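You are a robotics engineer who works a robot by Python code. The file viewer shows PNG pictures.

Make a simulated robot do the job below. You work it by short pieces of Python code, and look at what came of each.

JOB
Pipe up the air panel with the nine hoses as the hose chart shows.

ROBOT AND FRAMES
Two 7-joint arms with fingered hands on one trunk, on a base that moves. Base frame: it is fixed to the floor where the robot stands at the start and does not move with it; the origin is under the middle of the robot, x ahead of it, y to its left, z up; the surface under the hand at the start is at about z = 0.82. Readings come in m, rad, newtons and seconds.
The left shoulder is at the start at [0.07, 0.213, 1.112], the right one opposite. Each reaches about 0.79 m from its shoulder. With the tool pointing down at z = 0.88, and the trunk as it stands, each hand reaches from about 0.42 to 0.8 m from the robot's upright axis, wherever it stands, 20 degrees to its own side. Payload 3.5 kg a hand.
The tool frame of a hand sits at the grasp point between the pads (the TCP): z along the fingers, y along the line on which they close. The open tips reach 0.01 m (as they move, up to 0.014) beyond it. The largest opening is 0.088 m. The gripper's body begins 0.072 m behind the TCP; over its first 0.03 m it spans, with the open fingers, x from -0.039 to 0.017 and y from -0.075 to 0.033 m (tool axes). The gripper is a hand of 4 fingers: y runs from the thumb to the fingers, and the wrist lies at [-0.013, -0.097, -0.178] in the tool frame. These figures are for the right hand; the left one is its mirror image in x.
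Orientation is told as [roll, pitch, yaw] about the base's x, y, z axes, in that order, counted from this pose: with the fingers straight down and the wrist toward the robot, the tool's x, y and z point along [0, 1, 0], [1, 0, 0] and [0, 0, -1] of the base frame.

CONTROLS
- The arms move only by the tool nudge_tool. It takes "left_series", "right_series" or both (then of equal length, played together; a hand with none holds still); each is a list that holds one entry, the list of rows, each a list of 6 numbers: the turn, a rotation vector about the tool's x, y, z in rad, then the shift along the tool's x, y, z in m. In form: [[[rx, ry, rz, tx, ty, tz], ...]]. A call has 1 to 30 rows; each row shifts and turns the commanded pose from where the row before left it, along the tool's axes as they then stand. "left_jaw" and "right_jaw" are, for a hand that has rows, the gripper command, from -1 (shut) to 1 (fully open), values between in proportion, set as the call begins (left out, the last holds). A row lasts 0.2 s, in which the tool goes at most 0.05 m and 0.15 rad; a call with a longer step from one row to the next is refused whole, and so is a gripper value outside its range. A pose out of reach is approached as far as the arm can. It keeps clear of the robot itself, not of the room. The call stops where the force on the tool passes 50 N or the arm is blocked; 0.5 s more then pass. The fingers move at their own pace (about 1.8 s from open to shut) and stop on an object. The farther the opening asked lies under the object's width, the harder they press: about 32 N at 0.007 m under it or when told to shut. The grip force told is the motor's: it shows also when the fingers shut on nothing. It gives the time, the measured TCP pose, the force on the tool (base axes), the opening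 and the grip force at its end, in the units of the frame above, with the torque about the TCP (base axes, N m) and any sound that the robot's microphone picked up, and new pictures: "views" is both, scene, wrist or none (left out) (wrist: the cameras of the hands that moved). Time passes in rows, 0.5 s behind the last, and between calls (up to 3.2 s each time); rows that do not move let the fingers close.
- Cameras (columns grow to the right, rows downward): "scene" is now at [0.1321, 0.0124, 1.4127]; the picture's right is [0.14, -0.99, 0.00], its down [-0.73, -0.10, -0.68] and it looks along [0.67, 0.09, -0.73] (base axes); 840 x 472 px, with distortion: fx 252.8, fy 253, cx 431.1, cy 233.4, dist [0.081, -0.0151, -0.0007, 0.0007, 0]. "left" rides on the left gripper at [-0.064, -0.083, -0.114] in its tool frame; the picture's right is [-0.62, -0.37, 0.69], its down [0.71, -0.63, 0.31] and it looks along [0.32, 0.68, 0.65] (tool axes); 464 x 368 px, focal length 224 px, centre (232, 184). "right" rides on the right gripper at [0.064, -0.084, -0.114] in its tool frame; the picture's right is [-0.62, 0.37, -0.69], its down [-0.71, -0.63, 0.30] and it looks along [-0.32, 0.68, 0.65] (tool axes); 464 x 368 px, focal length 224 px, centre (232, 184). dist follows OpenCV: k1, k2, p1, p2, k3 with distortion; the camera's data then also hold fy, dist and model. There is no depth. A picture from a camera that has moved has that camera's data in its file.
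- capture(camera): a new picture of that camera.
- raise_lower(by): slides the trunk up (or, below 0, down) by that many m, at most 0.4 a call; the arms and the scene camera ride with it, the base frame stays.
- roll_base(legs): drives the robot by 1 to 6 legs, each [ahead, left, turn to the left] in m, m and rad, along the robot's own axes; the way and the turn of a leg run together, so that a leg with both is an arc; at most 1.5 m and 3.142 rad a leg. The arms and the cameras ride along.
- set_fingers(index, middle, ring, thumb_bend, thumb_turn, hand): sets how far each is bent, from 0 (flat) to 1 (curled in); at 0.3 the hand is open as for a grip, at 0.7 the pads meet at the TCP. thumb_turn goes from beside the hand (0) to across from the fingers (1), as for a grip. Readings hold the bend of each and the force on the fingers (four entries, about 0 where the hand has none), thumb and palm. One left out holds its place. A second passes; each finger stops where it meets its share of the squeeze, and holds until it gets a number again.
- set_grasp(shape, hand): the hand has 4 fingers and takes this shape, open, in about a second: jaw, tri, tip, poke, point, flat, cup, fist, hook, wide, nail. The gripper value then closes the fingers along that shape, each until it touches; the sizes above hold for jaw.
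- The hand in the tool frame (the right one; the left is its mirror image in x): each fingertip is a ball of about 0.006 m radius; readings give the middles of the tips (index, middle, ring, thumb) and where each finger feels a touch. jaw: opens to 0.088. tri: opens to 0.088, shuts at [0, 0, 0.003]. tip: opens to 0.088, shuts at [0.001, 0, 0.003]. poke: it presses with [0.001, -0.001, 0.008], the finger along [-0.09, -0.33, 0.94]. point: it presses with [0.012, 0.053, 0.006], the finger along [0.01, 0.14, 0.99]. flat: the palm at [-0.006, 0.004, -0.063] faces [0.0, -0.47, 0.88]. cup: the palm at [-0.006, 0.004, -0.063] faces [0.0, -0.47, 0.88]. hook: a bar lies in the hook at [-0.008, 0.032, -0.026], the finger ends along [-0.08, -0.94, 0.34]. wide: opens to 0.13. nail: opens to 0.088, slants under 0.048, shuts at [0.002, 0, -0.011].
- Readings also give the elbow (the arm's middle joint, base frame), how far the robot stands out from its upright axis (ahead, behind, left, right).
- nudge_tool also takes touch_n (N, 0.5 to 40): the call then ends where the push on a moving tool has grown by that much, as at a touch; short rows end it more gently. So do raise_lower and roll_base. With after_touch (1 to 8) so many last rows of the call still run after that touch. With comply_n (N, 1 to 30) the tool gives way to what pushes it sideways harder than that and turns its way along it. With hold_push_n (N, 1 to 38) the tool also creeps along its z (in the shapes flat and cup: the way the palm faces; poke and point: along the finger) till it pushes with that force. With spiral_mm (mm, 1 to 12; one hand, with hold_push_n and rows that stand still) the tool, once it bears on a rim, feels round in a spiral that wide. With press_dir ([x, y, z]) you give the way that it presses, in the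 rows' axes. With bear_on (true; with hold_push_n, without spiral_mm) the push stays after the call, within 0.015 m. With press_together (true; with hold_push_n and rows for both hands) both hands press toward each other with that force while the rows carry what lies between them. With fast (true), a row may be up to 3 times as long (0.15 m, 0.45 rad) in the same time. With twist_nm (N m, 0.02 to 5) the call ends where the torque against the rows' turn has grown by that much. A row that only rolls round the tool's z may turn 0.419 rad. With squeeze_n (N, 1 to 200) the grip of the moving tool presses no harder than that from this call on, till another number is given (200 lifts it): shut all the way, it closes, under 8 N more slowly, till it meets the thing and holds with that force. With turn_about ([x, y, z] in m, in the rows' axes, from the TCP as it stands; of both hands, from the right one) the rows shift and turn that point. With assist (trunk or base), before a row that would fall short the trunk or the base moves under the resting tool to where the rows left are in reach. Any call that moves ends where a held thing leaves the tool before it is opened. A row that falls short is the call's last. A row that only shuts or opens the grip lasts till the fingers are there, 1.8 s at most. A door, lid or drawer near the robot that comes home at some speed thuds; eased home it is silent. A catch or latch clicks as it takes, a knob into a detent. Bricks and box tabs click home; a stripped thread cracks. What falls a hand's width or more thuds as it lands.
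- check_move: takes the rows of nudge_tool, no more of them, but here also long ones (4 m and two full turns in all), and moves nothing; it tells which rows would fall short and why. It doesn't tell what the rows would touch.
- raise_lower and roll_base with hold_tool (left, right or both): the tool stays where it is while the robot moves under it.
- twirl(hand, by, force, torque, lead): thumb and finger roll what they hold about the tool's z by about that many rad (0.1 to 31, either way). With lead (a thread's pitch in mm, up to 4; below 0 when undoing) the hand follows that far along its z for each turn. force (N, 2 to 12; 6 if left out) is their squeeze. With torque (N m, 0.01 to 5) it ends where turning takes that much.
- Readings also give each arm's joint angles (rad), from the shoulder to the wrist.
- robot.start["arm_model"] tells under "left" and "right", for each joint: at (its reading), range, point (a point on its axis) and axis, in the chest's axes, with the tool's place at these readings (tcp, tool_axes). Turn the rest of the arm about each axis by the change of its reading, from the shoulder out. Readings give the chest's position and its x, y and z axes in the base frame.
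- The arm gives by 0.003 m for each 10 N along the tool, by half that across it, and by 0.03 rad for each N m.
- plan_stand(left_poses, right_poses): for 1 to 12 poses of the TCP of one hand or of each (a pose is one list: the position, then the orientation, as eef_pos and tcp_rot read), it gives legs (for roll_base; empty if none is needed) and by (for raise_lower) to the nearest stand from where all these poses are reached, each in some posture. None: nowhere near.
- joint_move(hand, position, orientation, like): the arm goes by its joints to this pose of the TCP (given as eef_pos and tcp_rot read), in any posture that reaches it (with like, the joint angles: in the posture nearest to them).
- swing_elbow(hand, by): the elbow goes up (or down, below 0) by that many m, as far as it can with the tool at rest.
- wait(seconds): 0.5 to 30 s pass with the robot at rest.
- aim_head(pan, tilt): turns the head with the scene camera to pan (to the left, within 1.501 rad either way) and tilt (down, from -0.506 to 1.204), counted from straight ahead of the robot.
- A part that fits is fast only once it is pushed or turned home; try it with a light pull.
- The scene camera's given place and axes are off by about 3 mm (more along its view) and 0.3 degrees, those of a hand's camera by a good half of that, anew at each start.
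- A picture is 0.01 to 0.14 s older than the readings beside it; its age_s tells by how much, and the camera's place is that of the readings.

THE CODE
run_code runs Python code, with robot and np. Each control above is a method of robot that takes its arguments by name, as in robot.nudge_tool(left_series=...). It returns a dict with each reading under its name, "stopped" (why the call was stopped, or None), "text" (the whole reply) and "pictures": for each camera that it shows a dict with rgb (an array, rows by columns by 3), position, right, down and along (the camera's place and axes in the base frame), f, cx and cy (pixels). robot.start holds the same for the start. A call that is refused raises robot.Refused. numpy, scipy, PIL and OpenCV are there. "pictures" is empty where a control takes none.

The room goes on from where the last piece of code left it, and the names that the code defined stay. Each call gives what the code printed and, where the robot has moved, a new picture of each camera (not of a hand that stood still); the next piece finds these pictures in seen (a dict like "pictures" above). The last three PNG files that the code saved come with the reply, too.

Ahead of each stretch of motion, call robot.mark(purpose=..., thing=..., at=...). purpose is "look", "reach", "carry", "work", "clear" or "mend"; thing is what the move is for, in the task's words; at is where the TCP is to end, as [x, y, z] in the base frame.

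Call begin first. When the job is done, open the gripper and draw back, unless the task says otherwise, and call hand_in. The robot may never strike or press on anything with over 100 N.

Request:
begin()

```text
The code runs in /workdir/runs/start0.
time: 0.0
left_eef_pos: [0.4488, 0.3374, 1.2816]
left_tcp_rot: [0.0, 0.001, 0.001]
left_contact_force: [0.2, 0.5, -1.1]
left_wrist_torque: [0.02, 0.04, -0.01]
left_width: 0.0879
left_grip_force: 0.1
left_shape: jaw
left_bend: [0.3, 0.3, 0.3, 0.3, 0.97]
left_finger forces: [0.0, 0.0, 0.0, 0.1, 0.0, 0.0]
left_fingertips: [[-0.0046, 0.0492, 0.002], [0.0094, 0.049, 0.0027], [0.0235, 0.0493, -0.0003], [-0.0002, -0.0502, 0.0009]]
left_joint angles: [2.964, -0.077, -0.916, 1.33, -1.208, -0.853, 0.412]
left_elbow: [0.1409, 0.2099, 1.4002]
right_eef_pos: [0.5056, -0.0656, 1.2865]
right_tcp_rot: [-0.001, 0.001, 0.001]
right_contact_force: [1.1, 0.6, 0.1]
right_wrist_torque: [0.01, 0.0, -0.01]
right_width: 0.0875
right_grip_force: 0.0
right_shape: jaw
right_bend: [0.3, 0.3, 0.3, 0.3, 0.97]
right_finger forces: [0.0, 0.0, 0.0, 0.0, 0.1, 0.0]
right_fingertips: [[0.0051, 0.0496, 0.0021], [-0.0091, 0.05, 0.0031], [-0.0222, 0.0497, 0.0007], [0.0, -0.0504, 0.0005]]
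right_joint angles: [2.906, -0.061, 0.634, 1.15, 0.911, -1.0, -0.351]
right_elbow: [0.1637, -0.1769, 1.3917]
trunk travel left (down, up): [-0.675, 0.165]
robot x, y, heading: [0.0002, -0.0014, -0.002]
stands out: [0.57, 0.265, 0.425, 0.273]
chest position: [0.0032, 0.0012, 1.1134]
chest axes: [[1.0, 0.0, -0.0023], [0.0, 1.0, -0.0008], [0.0023, 0.0008, 1.0]]
head pan, tilt: [0.141, 0.822]
at 0 s; pictures: scene, right, left
```

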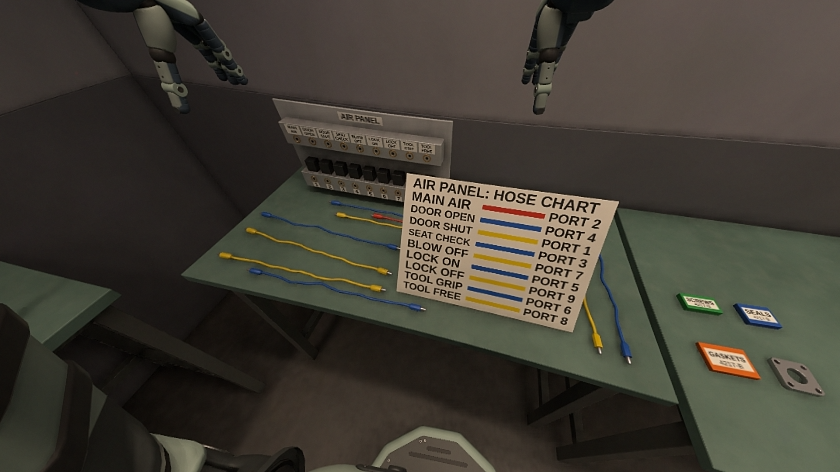

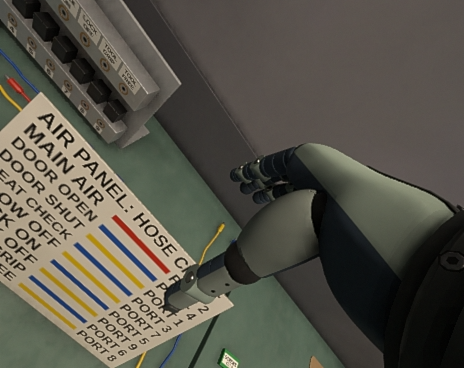

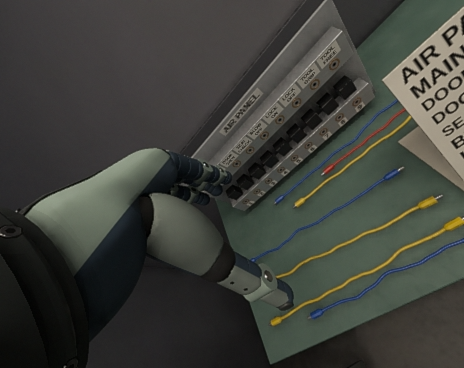

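```python
import os, cv2
from PIL import Image
print(robot.start.keys())
P=robot.start['pictures']
for k,v in P.items():
    print(k,{a:(b if a!='rgb' else b.shape) for a,b in v.items()})
print(robot.start['arm_model'])
def save(img,name,scale=1,box=None):
    if box: img=img[box[1]:box[3],box[0]:box[2]]
    im=cv2.resize(img,None,fx=scale,fy=scale,interpolation=cv2.INTER_CUBIC)
    Image.fromarray(im).save(name)
save(P['scene']['rgb'],'a.png',4,(170,80,470,330))
save(P['scene']['rgb'],'b.png',4,(380,160,680,400))
save(P['left']['rgb'],'c.png',3)
print(os.getcwd(),os.listdir('.'))
```

```text
dict_keys(['stopped', 'text', 'time', 'left_eef_pos', 'left_tcp_rot', 'left_contact_force', 'left_wrist_torque', 'left_width', 'left_grip_force', 'left_shape', 'left_bend', 'left_finger forces', 'left_fingertips', 'left_joint angles', 'left_elbow', 'right_eef_pos', 'right_tcp_rot', 'right_contact_force', 'right_wrist_torque', 'right_width', 'right_grip_force', 'right_shape', 'right_bend', 'right_finger forces', 'right_fingertips', 'right_joint angles', 'right_elbow', 'trunk travel left (down, up)', 'robot x, y, heading', 'stands out', 'chest position', 'chest axes', 'head pan, tilt', 'pictures', 'arm_model'])
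scene {'position': array([0.1321, 0.0124, 1.4127]), 'right': array([ 1.403e-01, -9.901e-01,  5.000e-04]), 'down': array([-0.7268, -0.1034, -0.679 ]), 'along': array([ 0.6723,  0.0949, -0.7342]), 'f': 252.8, 'cx': 431.1, 'cy': 233.4, 'fy': 253.0, 'dist': array([ 0.081 , -0.0151, -0.0007,  0.0007,  0.    ]), 'model': 'radial', 'age_s': 0.029, 'rgb': (472, 840, 3)}
right {'position': array([ 0.4216, -0.0017,  1.4013]), 'right': array([ 0.3715, -0.6195,  0.6915]), 'down': array([-0.6289, -0.7159, -0.3035]), 'along': array([ 0.6831, -0.3222, -0.6555]), 'f': 224.0, 'cx': 232.0, 'cy': 184.0, 'age_s': 0.02, 'rgb': (368, 464, 3)}
left {'position': array([0.3658, 0.2734, 1.3969]), 'right': array([-0.3701, -0.6199, -0.692 ]), 'down': array([-0.6292,  0.7152, -0.3042]), 'along': array([ 0.6834,  0.3228, -0.6548]), 'f': 224.0, 'cx': 232.0, 'cy': 184.0, 'age_s': 0.028, 'rgb': (368, 464, 3)}
{'left': {'at': [2.96427, -0.07697, -0.9163, 1.33081, -1.20847, -0.85399, 0.41137], 'range': [[-1.15192, 2.96706], [-0.40143, 2.56563], [-2.56563, 2.56563], [0.03491, 2.51327], [-1.46608, 1.46608], [-2.00713, 2.00713], [-3.00197, 3.00197]], 'point': [[0.0674, 0.1445, 0.0004], [0.0674, 0.212, 0.0005], [0.0828, 0.2051, 0.0874], [0.1363, 0.2119, 0.2889], [0.2775, 0.3705, 0.3587], [0.346, 0.3487, 0.3511], [0.3793, 0.3487, 0.3073]], 'axis': [[0.0, -1.0, -0.0008], [-0.9847, -0.0001, 0.1742], [-0.1737, 0.0777, -0.9817], [-0.7731, 0.6068, 0.1848], [0.0237, -0.2635, 0.9644], [-0.3187, -0.9163, -0.2426], [-0.6047, -0.0005, 0.7965]], 'slides': [False, False, False, False, False, False, False], 'tcp': [0.4435, 0.3362, 0.1736], 'tool_axes': [[0.0002, 1.0, 0.0008], [1.0, -0.0002, 0.0036], [0.0036, 0.0008, -1.0]]}, 'right': {'at': [2.9051, -0.06056, 0.63373, 1.15087, 0.91054, -1.00007, -0.35099], 'range': [[-1.15192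, 2.96706], [-0.40143, 2.56563], [-2.56563, 2.56563], [0.03491, 2.51327], [-1.46608, 1.46608], [-2.00713, 2.00713], [-3.00197, 3.00197]], 'point': [[0.0674, -0.1463, 0.0002], [0.0674, -0.2138, 0.0001], [0.0879, -0.2085, 0.0861], [0.1582, -0.1791, 0.2803], [0.333, -0.0594, 0.3514], [0.4022, -0.0803, 0.3549], [0.4354, -0.0803, 0.3111]], 'axis': [[0.0, -1.0, -0.0008], [0.9727, 0.0002, -0.232], [0.2316, 0.0597, 0.971], [-0.5873, 0.8043, 0.0906], [0.1047, 0.1865, -0.9769], [-0.2737, -0.9389, -0.2086], [0.6047, 0.0007, -0.7965]], 'slides': [False, False, False, False, False, False, False], 'tcp': [0.4997, -0.0676, 0.1774], 'tool_axes': [[-0.0001, 1.0, 0.0008], [1.0, 0.0001, 0.0036], [0.0036, 0.0008, -1.0]]}}
/workdir/runs/start0 ['now.json', '.link', '.new', 'a.png', '.mark', 'c.png', '.shown', 'printed.txt', 'pics', 'b.png']
at 0 s; pictures: a.png, b.png, c.png
```

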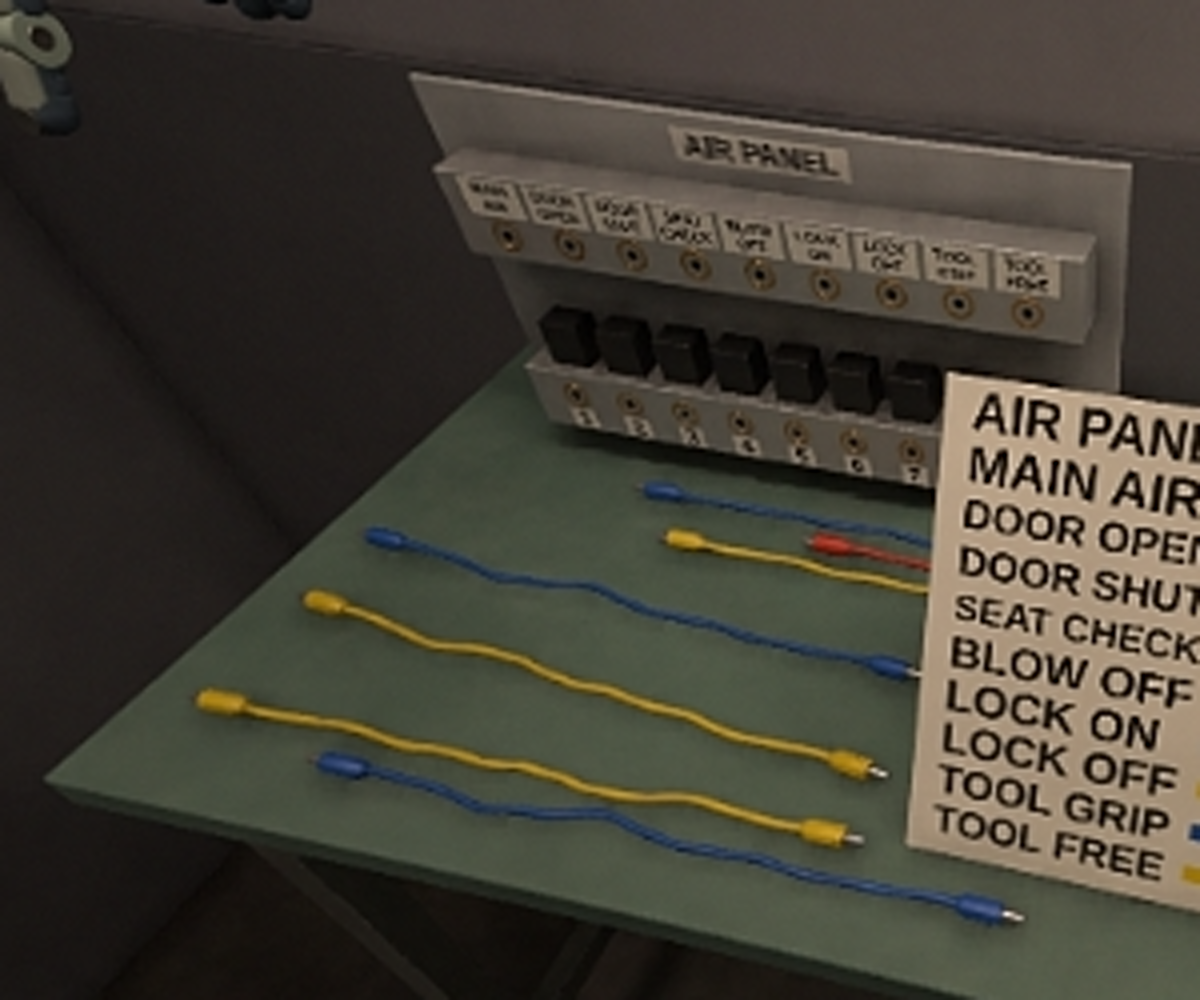

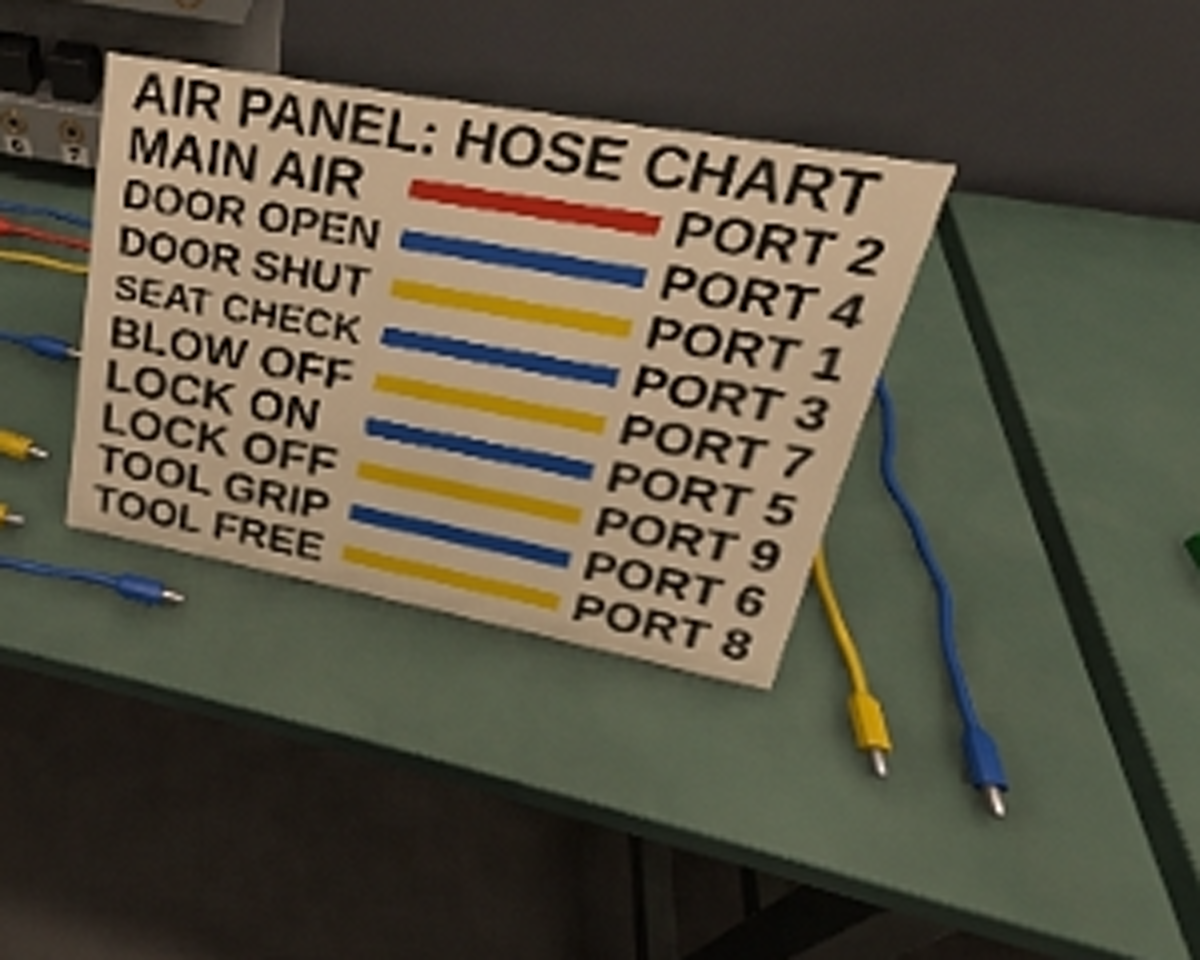

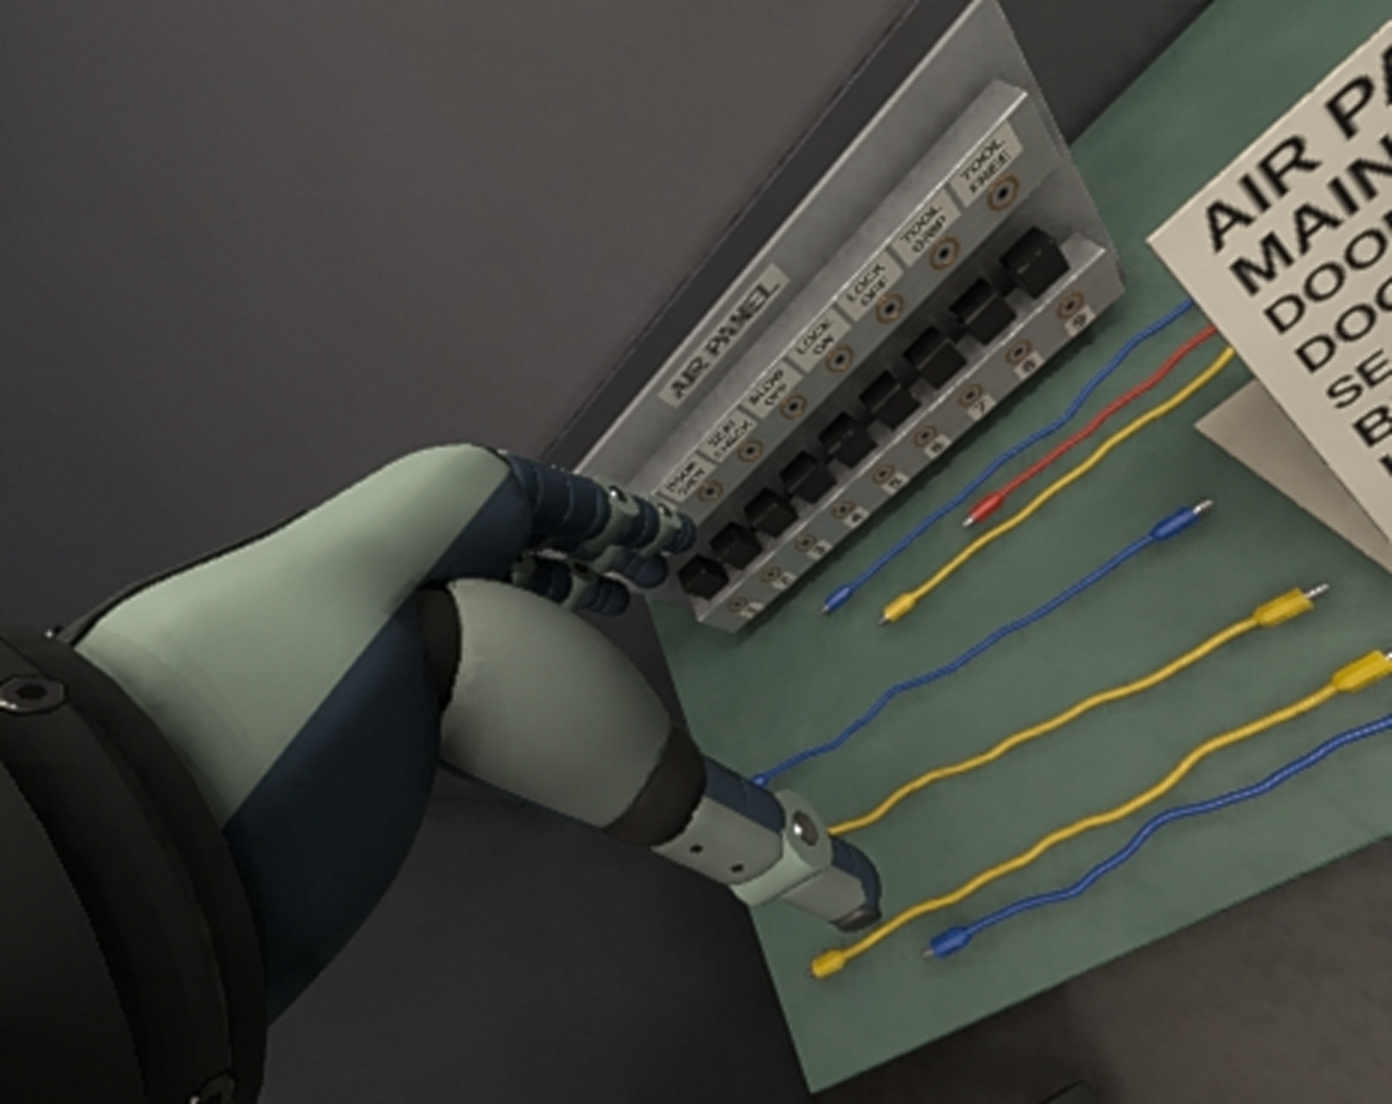

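```python
from scipy.spatial.transform import Rotation as Rot
np.set_printoptions(precision=4,suppress=True,linewidth=160)
def ray(c,u,v):
    if 'dist' in c:
        K=np.array([[c['f'],0,c['cx']],[0,c.get('fy',c['f']),c['cy']],[0,0,1.]])
        p=cv2.undistortPointsIter(np.array([[[u,v]]],float),K,np.array(c['dist'],float),None,None,(3,100,1e-10))[0,0]
    else: p=((u-c['cx'])/c['f'],(v-c['cy'])/c['f'])
    d=p[0]*np.array(c['right'])+p[1]*np.array(c['down'])+np.array(c['along'])
    return np.array(c['position']),d/np.linalg.norm(d)
def onz(c,u,v,z):
    o,d=ray(c,u,v); return o+d*(z-o[2])/d[2]
def proj(c,X):
    X=np.atleast_2d(X)-np.array(c['position'])
    x=X@np.array(c['right']);y=X@np.array(c['down']);z=X@np.array(c['along'])
    x=x/z;y=y/z
    if 'dist' in c:
        k1,k2,p1,p2,k3=c['dist'];r2=x*x+y*y;s=1+k1*r2+k2*r2*r2+k3*r2**3
        x,y=x*s+2*p1*x*y+p2*(r2+2*x*x),y*s+p1*(r2+2*y*y)+2*p2*x*y
    return np.stack([c['f']*x+c['cx'],c.get('fy',c['f'])*y+c['cy']],1)
def tri(*obs):
    A=np.zeros((3,3));b=np.zeros(3);R=[]
    for c,u,v in obs:
        o,d=ray(c,u,v);M=np.eye(3)-np.outer(d,d);A+=M;b+=M@o;R.append((o,M))
    X=np.linalg.solve(A,b)
    return X,[round(float(np.linalg.norm(M@(X-o))),4) for o,M in R]
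S0,L0,R0=P['scene'],P['left'],P['right']
def a(u,v): return (S0,170+(u+.5)/4-.5,80+(v+.5)/4-.5)
def b(u,v): return (S0,380+(u+.5)/4-.5,160+(v+.5)/4-.5)
def c(u,v): return (L0,(u+.5)/3-.5,(v+.5)/3-.5)
for n,A_,C_ in [('T3',(632,256),(709,491)),('T4',(695,265),(750,450)),('T5',(760,274),(793,406)),('T6',(824,285),(839,359)),('T7',(891,294),(889,307)),('T8',(958,303),(944,253)),('T9',(1027,313),(1003,192)),
  ('P1',(577,394),(740,605)),('P2',(630,403),(773,575)),('P4',(740,423),(845,510)),('P7',(911,451),(971,395)),
  ('b1',(664,491),(838,599)),('y1',(683,540),(899,606)),('r',(831,544),(986,506)),('b2R',(890,667),(1175,523)),('y2R',(851,765),(1283,607)),('y3L',(221,701),(828,963)),('b3L',(341,765),(950,941)),('tabcorner',(47,778),(811,1092)),('chartTL',(948,374),(1146,239))]:
    print(n,*tri(a(*A_),c(*C_)))
save(R0['rgb'],'c.png',3)
```

```text
T3 [0.7843 0.4113 1.0358] [0.0027, 0.0027]
T4 [0.7774 0.3614 1.0368] [0.003, 0.003]
T5 [0.774  0.3127 1.0358] [0.0035, 0.0035]
T6 [0.7698 0.2643 1.0344] [0.0031, 0.0031]
T7 [0.7657 0.2146 1.034 ] [0.0033, 0.0033]
T8 [0.7595 0.1655 1.0342] [0.004, 0.004]
T9 [0.7549 0.1157 1.0336] [0.0038, 0.0038]
P1 [0.7833 0.5007 0.9075] [0.0038, 0.0038]
P2 [0.7787 0.4535 0.9072] [0.0037, 0.0037]
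P4 [0.7734 0.3598 0.9016] [0.0038, 0.0038]
P7 [0.7625 0.2143 0.8978] [0.004, 0.004]
b1 [0.7543 0.4364 0.8356] [0.0041, 0.0041]
y1 [0.6957 0.3934 0.8399] [0.0019, 0.0019]
r [0.7107 0.2753 0.8364] [0.003, 0.003]
b2R [0.5916 0.1965 0.8327] [0.0032, 0.0032]
y2R [0.5041 0.2013 0.8326] [0.0024, 0.0024]
y3L [0.4961 0.637  0.8404] [0.0008, 0.0008]
b3L [0.4592 0.5307 0.8369] [0.0008, 0.0008]
tabcorner [0.4319 0.7153 0.8272] [0.0018, 0.0018]
chartTL [0.6016 0.1355 1.0859] [0.0027, 0.0027]
at 0 s; pictures: c.png
```

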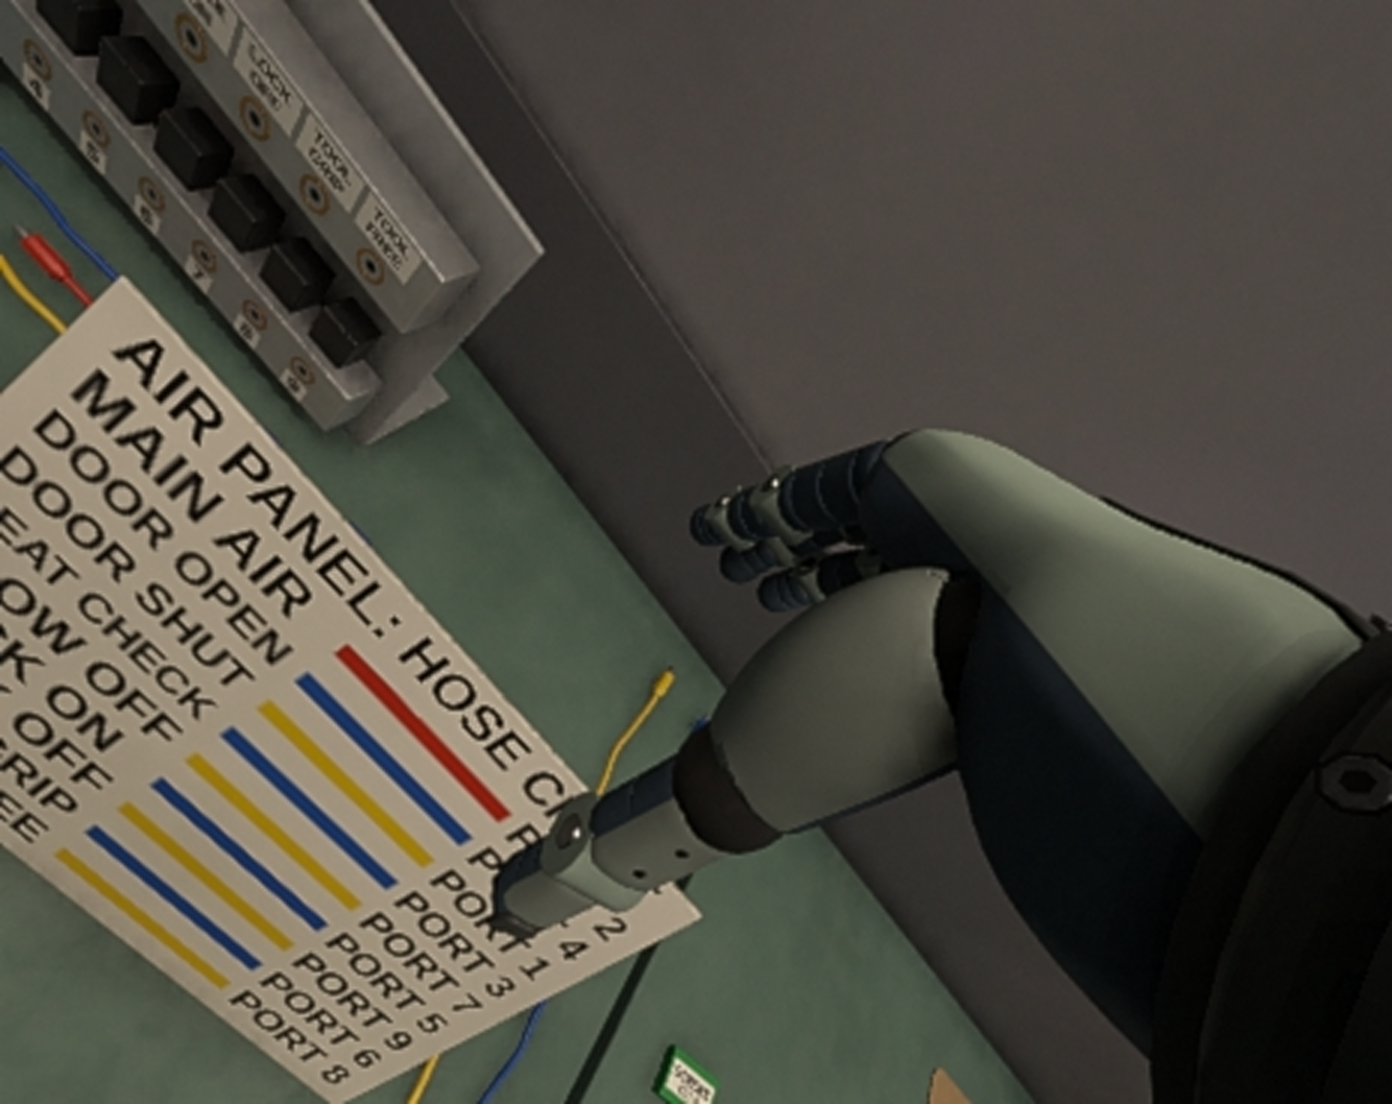

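```python
def ortho(c,z,xr=(0.25,1.0),yr=(-0.55,0.8),res=0.001):
    xs=np.arange(xr[1],xr[0],-res);ys=np.arange(yr[1],yr[0],-res)
    X,Y=np.meshgrid(xs,ys,indexing='ij')
    Pw=np.stack([X.ravel(),Y.ravel(),np.full(X.size,z)],1)
    uv=proj(c,Pw).astype(np.float32)
    bad=((Pw-c['position'])@np.array(c['along']))<0.02
    uv[bad]=-10
    im=cv2.remap(c['rgb'],uv[:,0].reshape(X.shape),uv[:,1].reshape(X.shape),cv2.INTER_CUBIC)
    im=im.copy()
    for x in np.arange(np.ceil(xr[0]*10)/10,xr[1],0.1):
        r=int(round((xr[1]-x)/res));cv2.line(im,(0,r),(12,r),(255,255,255),1);cv2.putText(im,'%.1f'%x,(14,r+4),0,0.45,(255,255,255),1)
        for y in np.arange(np.ceil(yr[0]*10)/10,yr[1],0.1):
            cc=int(round((yr[1]-y)/res));cv2.drawMarker(im,(cc,r),(255,255,255),0,6,1)
    for y in np.arange(np.ceil(yr[0]*10)/10,yr[1],0.1):
        cc=int(round((yr[1]-y)/res));cv2.putText(im,'%.1f'%y,(cc-12,14),0,0.45,(255,255,255),1)
    return im
save(ortho(S0,0.83),'a.png');save(ortho(L0,0.83),'b.png');save(ortho(R0,0.83),'c.png')
def r_(u,v): return (R0,(u+.5)/3-.5,(v+.5)/3-.5)
print('chartTR',tri(b(956,165),r_(701,914)))
print('chartTL',tri(b(107,53),r_(122,276),c(1146,239)))
print('chartBR',tri(b(771,688),r_(333,1104)))
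print('chartBL',onz(*b(67,523),0.825))
print('T9',tri(a(1027,313),c(1003,192),r_(371,266)))
print('T6',tri(a(824,285),c(839,359),r_(191,38)))
print('P9',tri(c(1069,305),r_(302,370)))
print('P4',tri(a(740,423),c(845,510),r_(38,60)))
print('panel TR',tri(a(1131,164),r_(544,251)))
print('foot',onz(*c(1195,427),0.825))
```

```text
chartTR (array([ 0.5549, -0.2778,  1.0912]), [0.0042, 0.0042])
chartTL (array([0.5967, 0.1368, 1.0899]), [0.0041, 0.0021, 0.0024])
chartBR (array([ 0.4064, -0.2595,  0.8396]), [0.0053, 0.0053])
chartBL [0.4571 0.1497 0.825 ]
T9 (array([0.7494, 0.117 , 1.0371]), [0.005, 0.0032, 0.002])
T6 (array([0.7634, 0.2638, 1.0386]), [0.0042, 0.0027, 0.0016])
P9 (array([0.7487, 0.1201, 0.8979]), [0.0002, 0.0002])
P4 (array([0.77  , 0.359 , 0.9052]), [0.0042, 0.0035, 0.0011])
panel TR (array([0.7625, 0.0509, 1.1389]), [0.0019, 0.0019])
foot [0.6372 0.134  0.825 ]
at 0 s; pictures: a.png, b.png, c.png
```

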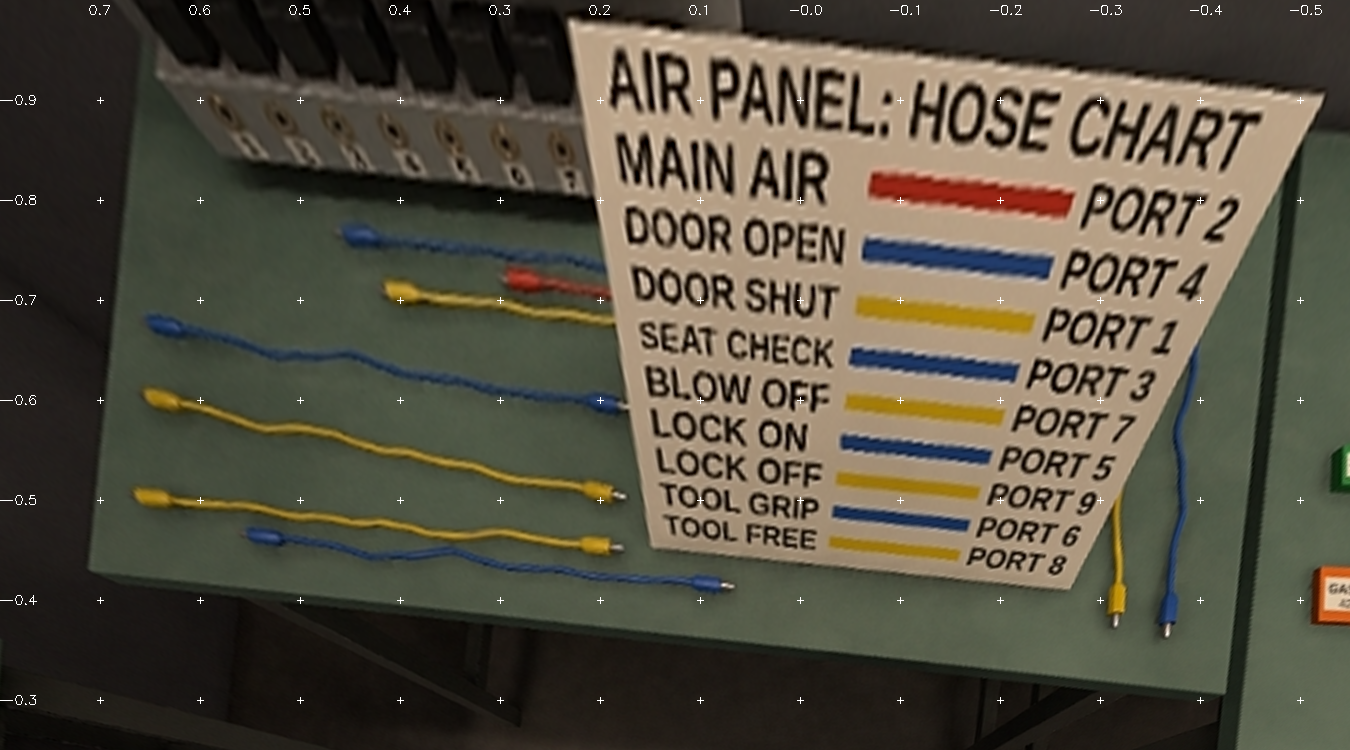

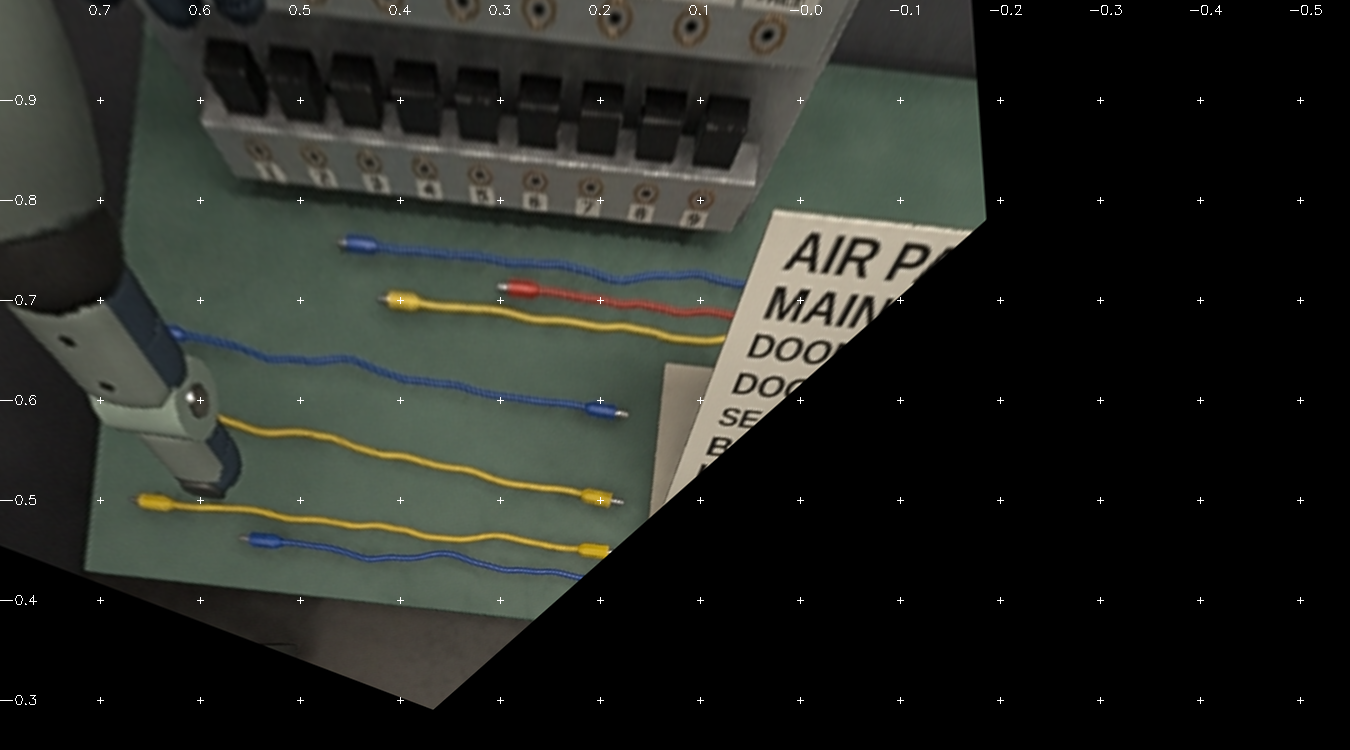

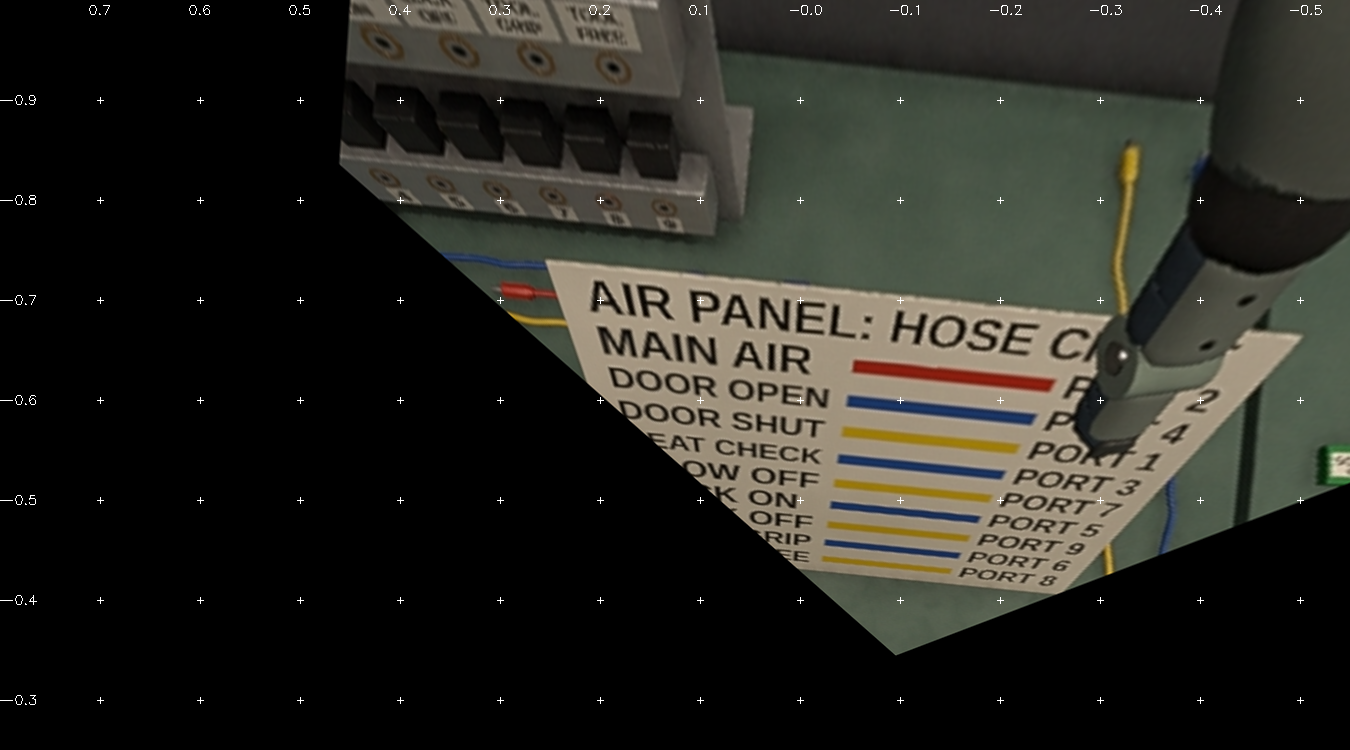

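```python
import time
for uv in [(119,290),(0,262),(45,340)]: print(uv,onz(S0,*uv,0.825))
for uv in [(310,358),(530,425),(255,385),(440,428)]: print('floor',uv,onz(S0,*uv,0.0))
print('base front',onz(S0,430,428,0.25))
img=S0['rgb'].astype(float);save(np.clip(255*(img/255)**0.5,0,255).astype(np.uint8),'a.png',2)
save(S0['rgb'],'b.png',4,(80,0,280,130));save(S0['rgb'],'c.png',4,(480,0,680,130))
print([m for m in dir(robot) if not m.startswith('_')])
```

```text
(119, 290) [0.374  0.8215 0.825 ]
(0, 262) [0.4095 1.1897 0.825 ]
(45, 340) [0.2491 0.8567 0.825 ]
floor (310, 358) [0.4789 0.6869 0.    ]
floor (530, 425) [ 0.3608 -0.3906  0.    ]
floor (255, 385) [0.3395 0.8843 0.    ]
floor (440, 428) [ 0.2905 -0.0046  0.    ]
base front [0.2573 0.0338 0.25  ]
['Refused', 'start']
at 0 s; pictures: a.png, b.png, c.png
```

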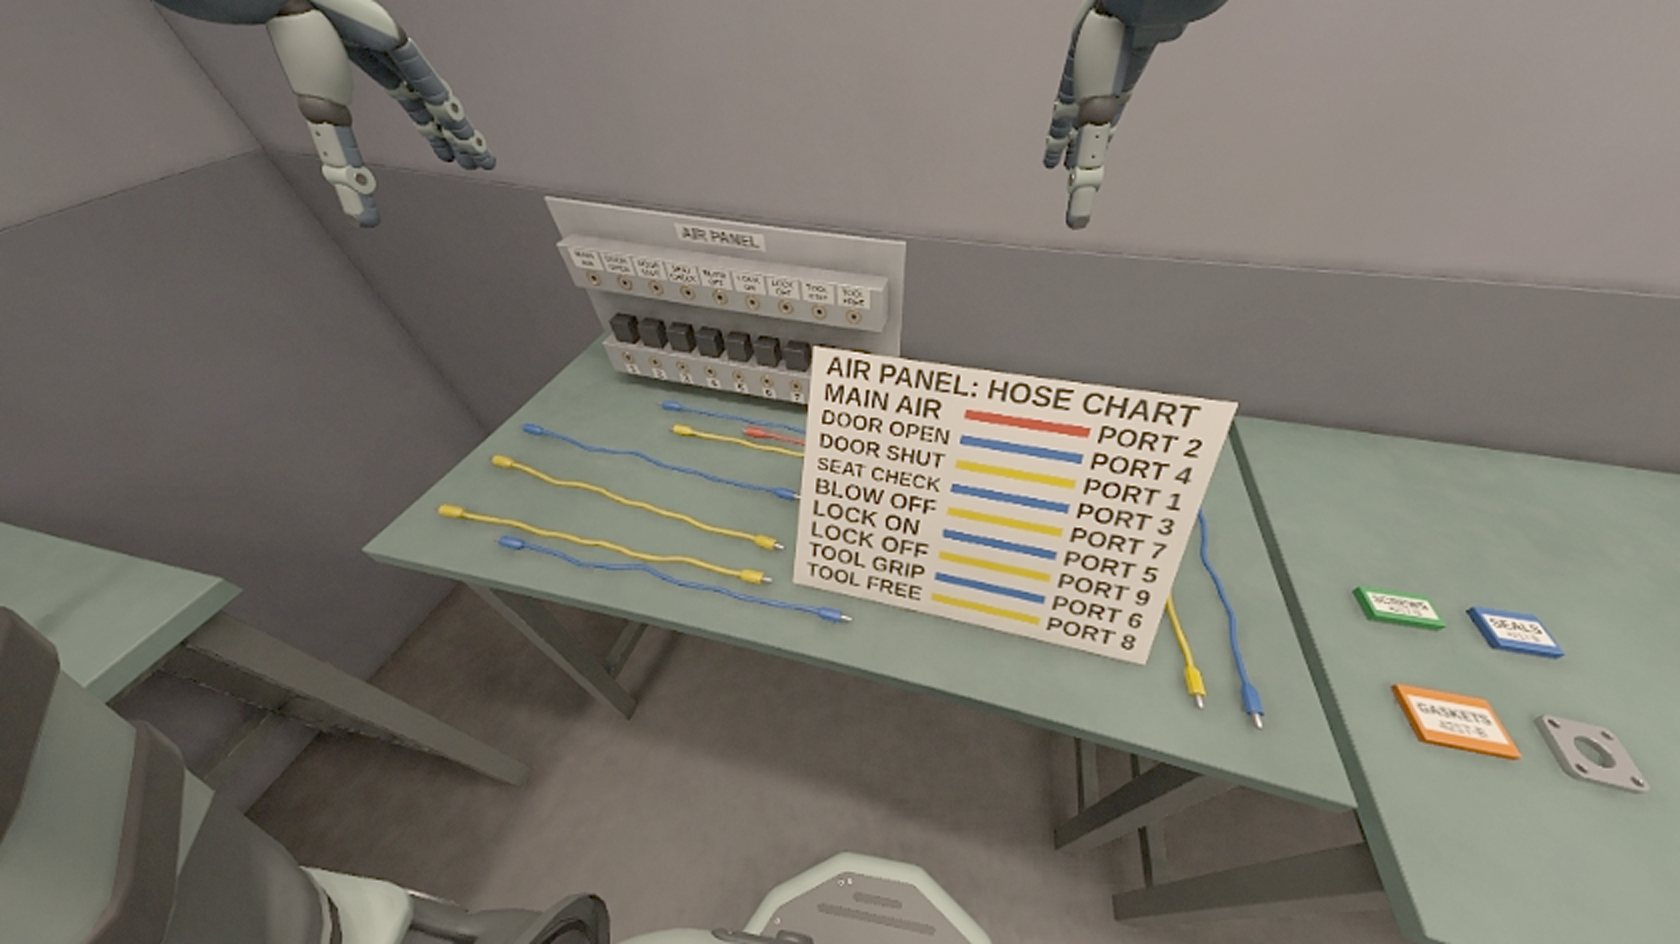

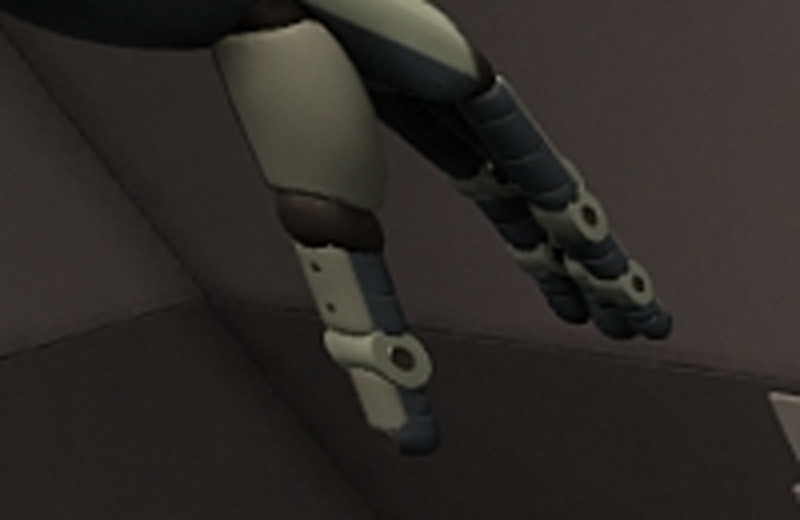

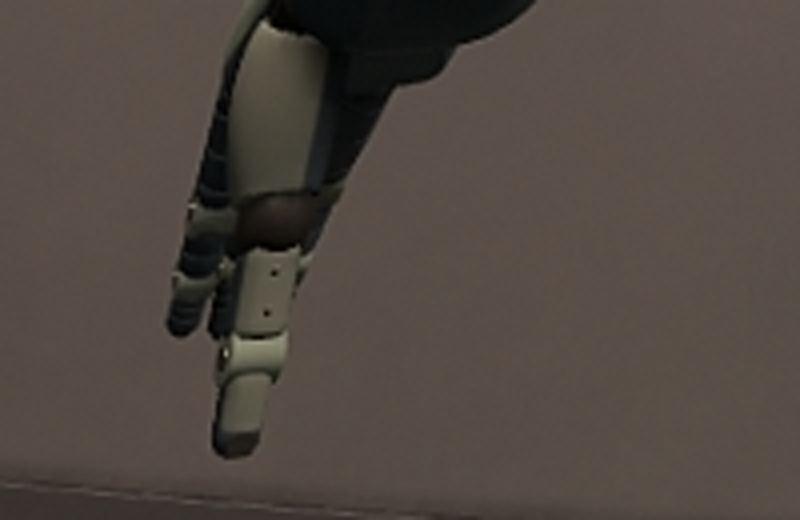

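```python
AM=robot.start['arm_model']
def rodr(a,t):
    K=np.array([[0,-a[2],a[1]],[a[2],0,-a[0]],[-a[1],a[0],0]]);return np.eye(3)+np.sin(t)*K+(1-np.cos(t))*K@K
ARM={}
for h in ('left','right'):
    m=AM[h];ax=np.array(m['axis']);ax/=np.linalg.norm(ax,axis=1)[:,None]
    ARM[h]=dict(q0=np.array(m['at']),lim=np.array(m['range']),pt=np.array(m['point']),ax=ax,tcp=np.array(m['tcp']),R=np.array(m['tool_axes']).T)
def fk(h,q):
    A=ARM[h];R=np.eye(3);t=np.zeros(3);pts=[];axs=[]
    for i in range(7):
        pts.append(R@A['pt'][i]+t);axs.append(R@A['ax'][i])
        Ri=rodr(A['ax'][i],q[i]-A['q0'][i]);ti=A['pt'][i]-Ri@A['pt'][i]
        t=R@ti+t;R=R@Ri
    return R@A['tcp']+t,R@A['R'],np.array(pts),np.array(axs)
def rotvec(R):
    return Rot.from_matrix(R).as_rotvec()
def ik(h,p,R,q,it=60,cent=0.0,margin=0.02):
    lim=ARM[h]['lim'];q=np.array(q,float);mid=lim.mean(1);half=(lim[:,1]-lim[:,0])/2
    for k in range(it):
        pp,RR,pts,axs=fk(h,q)
        e=np.r_[p-pp,0.2*rotvec(R@RR.T)]
        if np.linalg.norm(e)<2e-4 and (cent==0 or k>it-10): break
        J=np.vstack([np.cross(axs,pp-pts).T,0.2*axs.T])
        Ji=J.T@np.linalg.inv(J@J.T+1e-4*np.eye(6));dq=Ji@e
        if cent and k<it-12:
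            s=(q-mid)/half;dq+=(np.eye(7)-Ji@J)@(-cent*s**5)
        n=np.abs(dq).max()
        if n>0.3:dq*=0.3/n
        q=np.clip(q+dq,lim[:,0]+margin,lim[:,1]-margin)
    pp,RR,pts,axs=fk(h,q)
    return q,np.linalg.norm(np.r_[p-pp,0.2*rotvec(R@RR.T)]),pts
D=np.pi/180
def Rz(a): return rodr(np.array([0,0,1.]),a)
def gripR(h,psi,theta,roll=0,pitch=0):
    d=np.array([np.cos(psi),np.sin(psi),0]);up=np.array([0,0,1.])
    if pitch: d,up=np.cos(pitch)*d+np.sin(pitch)*up,np.cos(pitch)*up-np.sin(pitch)*d
    up=rodr(d,roll)@up
    x=np.sin(theta)*d+np.cos(theta)*up;z=np.cos(theta)*d-np.sin(theta)*up
    if h=='left':x=-x
    return np.stack([x,np.cross(z,x),z],1)
R00=np.array([[0,1,0],[1,0,0],[0,0,-1.]]).T
def rpy2R(r): return Rot.from_euler('xyz',r).as_matrix()@R00
def R2rpy(R): return Rot.from_matrix(R@R00.T).as_euler('xyz')
PSI=-0.0997;PC=np.array([0.769,0.315,0])
NN=np.array([np.cos(PSI),np.sin(PSI),0]);UU=np.array([-np.sin(PSI),np.cos(PSI),0])
def W(w,u,z): return PC-w*NN+u*UU+np.array([0,0,z])
def toW(p): d=np.array(p)-PC;return np.stack([-d@NN,d@UU,d[...,2]],-1)
rng=np.random.default_rng(0)
def sols(h,p,R,base,n=14):
    bx,by,bh,bz=base;Rb=Rz(bh);o=np.array([bx,by,bz]);pc=Rb.T@(p-o);Rc=Rb.T@R;lim=ARM[h]['lim'];out=[]
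    for k in range(n):
        q=ARM[h]['q0'] if k==0 else rng.uniform(lim[:,0],lim[:,1])
        q,e,pts=ik(h,pc,Rc,q,60,0.3)
        if e<1e-3: out.append((np.min(np.minimum(q-lim[:,0],lim[:,1]-q)),q,pts@Rb.T+o))
    out.sort(key=lambda t:-t[0]);return out
def show(name,h,p,R,base,k=2):
    s=sols(h,p,R,base)
    if not s: print(name,h,'NONE')
    seen_=[]
    for m,q,pts in s:
        if any(np.abs(q-z).max()<0.7 for z in seen_):continue
        seen_.append(q);print(name,h,'m%.2f'%m,np.round(q,2),'elb',np.round(toW(pts[3]),2),'j5',np.round(toW(pts[4]),2))
        if len(seen_)>=k:break
b0=W(0.62,0.12,0);base=(b0[0],b0[1],PSI,1.2)
t0=time.time()
for nm,h,p,psi in [('pickB2L','right',W(.13,.309,.833),90),('pickY1L','right',W(.077,.075,.833),90),('pickYnL','right',W(.3,.3,.833),90),('P1','right',W(.02,.2,.9),0),('P9','right',W(.02,-.2,.9),0),
   ('pickB2R','left',W(.164,-.135,.833),-90),('pickYnR','left',W(.3,-.14,.833),-90),('T1','left',W(.02,.2,1.037),0),('T9','left',W(.02,-.2,1.037),0),('P1','left',W(.02,.2,.9),0),('T1','right',W(.02,.2,1.037),0)]:
    show(nm,h,p,gripR(h,PSI+psi*D,48*D),base)
print(time.time()-t0)
```

```text
pickB2L right m0.49 [ 1.01  0.09  1.51  1.38  0.19  0.7  -0.78] elb [ 0.3  -0.09  1.04] j5 [0.23 0.11 0.98]
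pickY1L right m0.92 [ 1.53  0.52  0.74  1.6  -0.2   0.3  -0.43] elb [ 0.29 -0.22  1.17] j5 [ 0.2 -0.1  1. ]
pickY1L right m0.85 [ 0.94  0.7   1.72  1.59  0.28  0.32 -0.95] elb [ 0.35 -0.26  1.06] j5 [ 0.2  -0.11  0.99]
pickYnL right m0.57 [ 0.64  0.17  1.37  1.87 -0.58  1.09 -1.53] elb [ 0.38 -0.11  0.96] j5 [0.42 0.11 0.93]
pickYnL right m0.37 [ 1.25 -0.03  0.97  1.89  0.05  1.2  -0.27] elb [ 0.28 -0.06  1.09] j5 [0.36 0.12 0.99]
P1 right NONE
P9 right m0.46 [1.88 0.18 0.38 1.56 1.   0.44 1.67] elb [ 0.27 -0.14  1.26] j5 [ 0.16 -0.06  1.08]
pickB2R left m0.30 [ 0.87 -0.1   1.6   1.26  0.12  0.8  -0.98] elb [0.33 0.27 1.01] j5 [0.27 0.06 0.97]
pickYnR left m0.31 [ 0.67 -0.09  1.38  1.6  -0.43  1.1  -1.35] elb [0.38 0.28 0.97] j5 [0.41 0.06 0.94]
pickYnR left m0.24 [ 1.02 -0.16  1.19  1.61  0.07  1.16 -0.54] elb [0.31 0.26 1.04] j5 [0.37 0.05 0.98]
T1 left m0.02 [ 2.12 -0.38  0.63  1.31  1.32 -0.16  1.73] elb [0.31 0.21 1.32] j5 [0.2  0.06 1.2 ]
T9 left NONE
P1 left m0.14 [ 0.94  0.16  1.87  1.34 -0.07  1.87 -0.45] elb [0.31 0.35 1.03] j5 [0.18 0.17 1.02]
T1 right NONE
2.8762173652648926
at 0 s; pictures: none, as the robot has not moved
```

```python
t0=time.time()
def best(h,p,R,base,n=5):
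    s=sols(h,p,R,base,n);return s[0][0] if s else -1
for bw in (0.6,):
  for bz in (1.05,1.2):
    for z in (0.9,1.037):
        print('bw',bw,'chest z',bz,'port z',z,' cols: du=port-base -0.4..0.2')
        b0=W(bw,0,0);base=(b0[0],b0[1],PSI,bz)
        for roll in (0,20,40,60,80):
            print('  roll',roll,[round(float(best('right',W(.02,du,z),gripR('right',PSI,48*D,roll*D),base)),2) for du in (-.4,-.3,-.2,-.1,0,.1,.2)])
print(time.time()-t0)
R=gripR('right',PSI,48*D,40*D);print(toW(W(0,0,0)+R@np.array([-.013,-.097,-.178])),toW(W(0,0,0)+R@np.array([.064,-.084,-.114])))
```

```text
bw 0.6 chest z 1.05 port z 0.9  cols: du=port-base -0.4..0.2
  roll 0 [0.57, 0.44, 0.3, 0.07, -1.0, -1.0, -1.0]
  roll 20 [0.5, 0.51, 0.45, 0.35, 0.08, -1.0, -1.0]
  roll 40 [0.57, 0.5, 0.51, 0.48, 0.39, 0.08, -1.0]
  roll 60 [0.62, 0.68, 0.64, 0.63, 0.6, 0.38, -1.0]
  roll 80 [0.76, 0.81, 0.68, 0.62, 0.7, 0.64, 0.31]
bw 0.6 chest z 1.05 port z 1.037  cols: du=port-base -0.4..0.2
  roll 0 [0.28, 0.31, 0.29, 0.07, -1.0, -1.0, -1.0]
  roll 20 [0.3, 0.31, 0.35, 0.32, 0.04, -1.0, -1.0]
  roll 40 [0.34, 0.36, 0.39, 0.42, 0.36, -1.0, -1.0]
  roll 60 [0.37, 0.45, 0.43, 0.47, 0.45, 0.35, -1.0]
  roll 80 [0.47, 0.49, 0.58, 0.63, 0.67, 0.57, 0.26]
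bw 0.6 chest z 1.2 port z 0.9  cols: du=port-base -0.4..0.2
  roll 0 [0.58, 0.42, 0.26, 0.07, 0.09, -1.0, -1.0]
  roll 20 [0.77, 0.63, 0.51, 0.33, 0.21, 0.1, -1.0]
  roll 40 [0.92, 0.79, 0.7, 0.54, 0.4, 0.11, -1.0]
  roll 60 [1.09, 0.86, 0.76, 0.77, 0.69, 0.41, 0.09]
  roll 80 [1.18, 1.01, 0.84, 0.8, 0.87, 0.62, 0.3]
bw 0.6 chest z 1.2 port z 1.037  cols: du=port-base -0.4..0.2
  roll 0 [0.56, 0.44, 0.29, 0.06, -1.0, -1.0, -1.0]
  roll 20 [0.51, 0.52, 0.47, 0.35, 0.08, -1.0, -1.0]
  roll 40 [0.52, 0.53, 0.53, 0.48, 0.39, 0.07, -1.0]
  roll 60 [0.64, 0.71, 0.64, 0.63, 0.54, 0.39, 0.02]
  roll 80 [0.8, 0.84, 0.67, 0.63, 0.71, 0.64, 0.31]
13.15831446647644
[ 0.1288 -0.0051  0.157 ] [ 0.0287 -0.0176  0.1517]
at 0 s; pictures: none, as the robot has not moved
```

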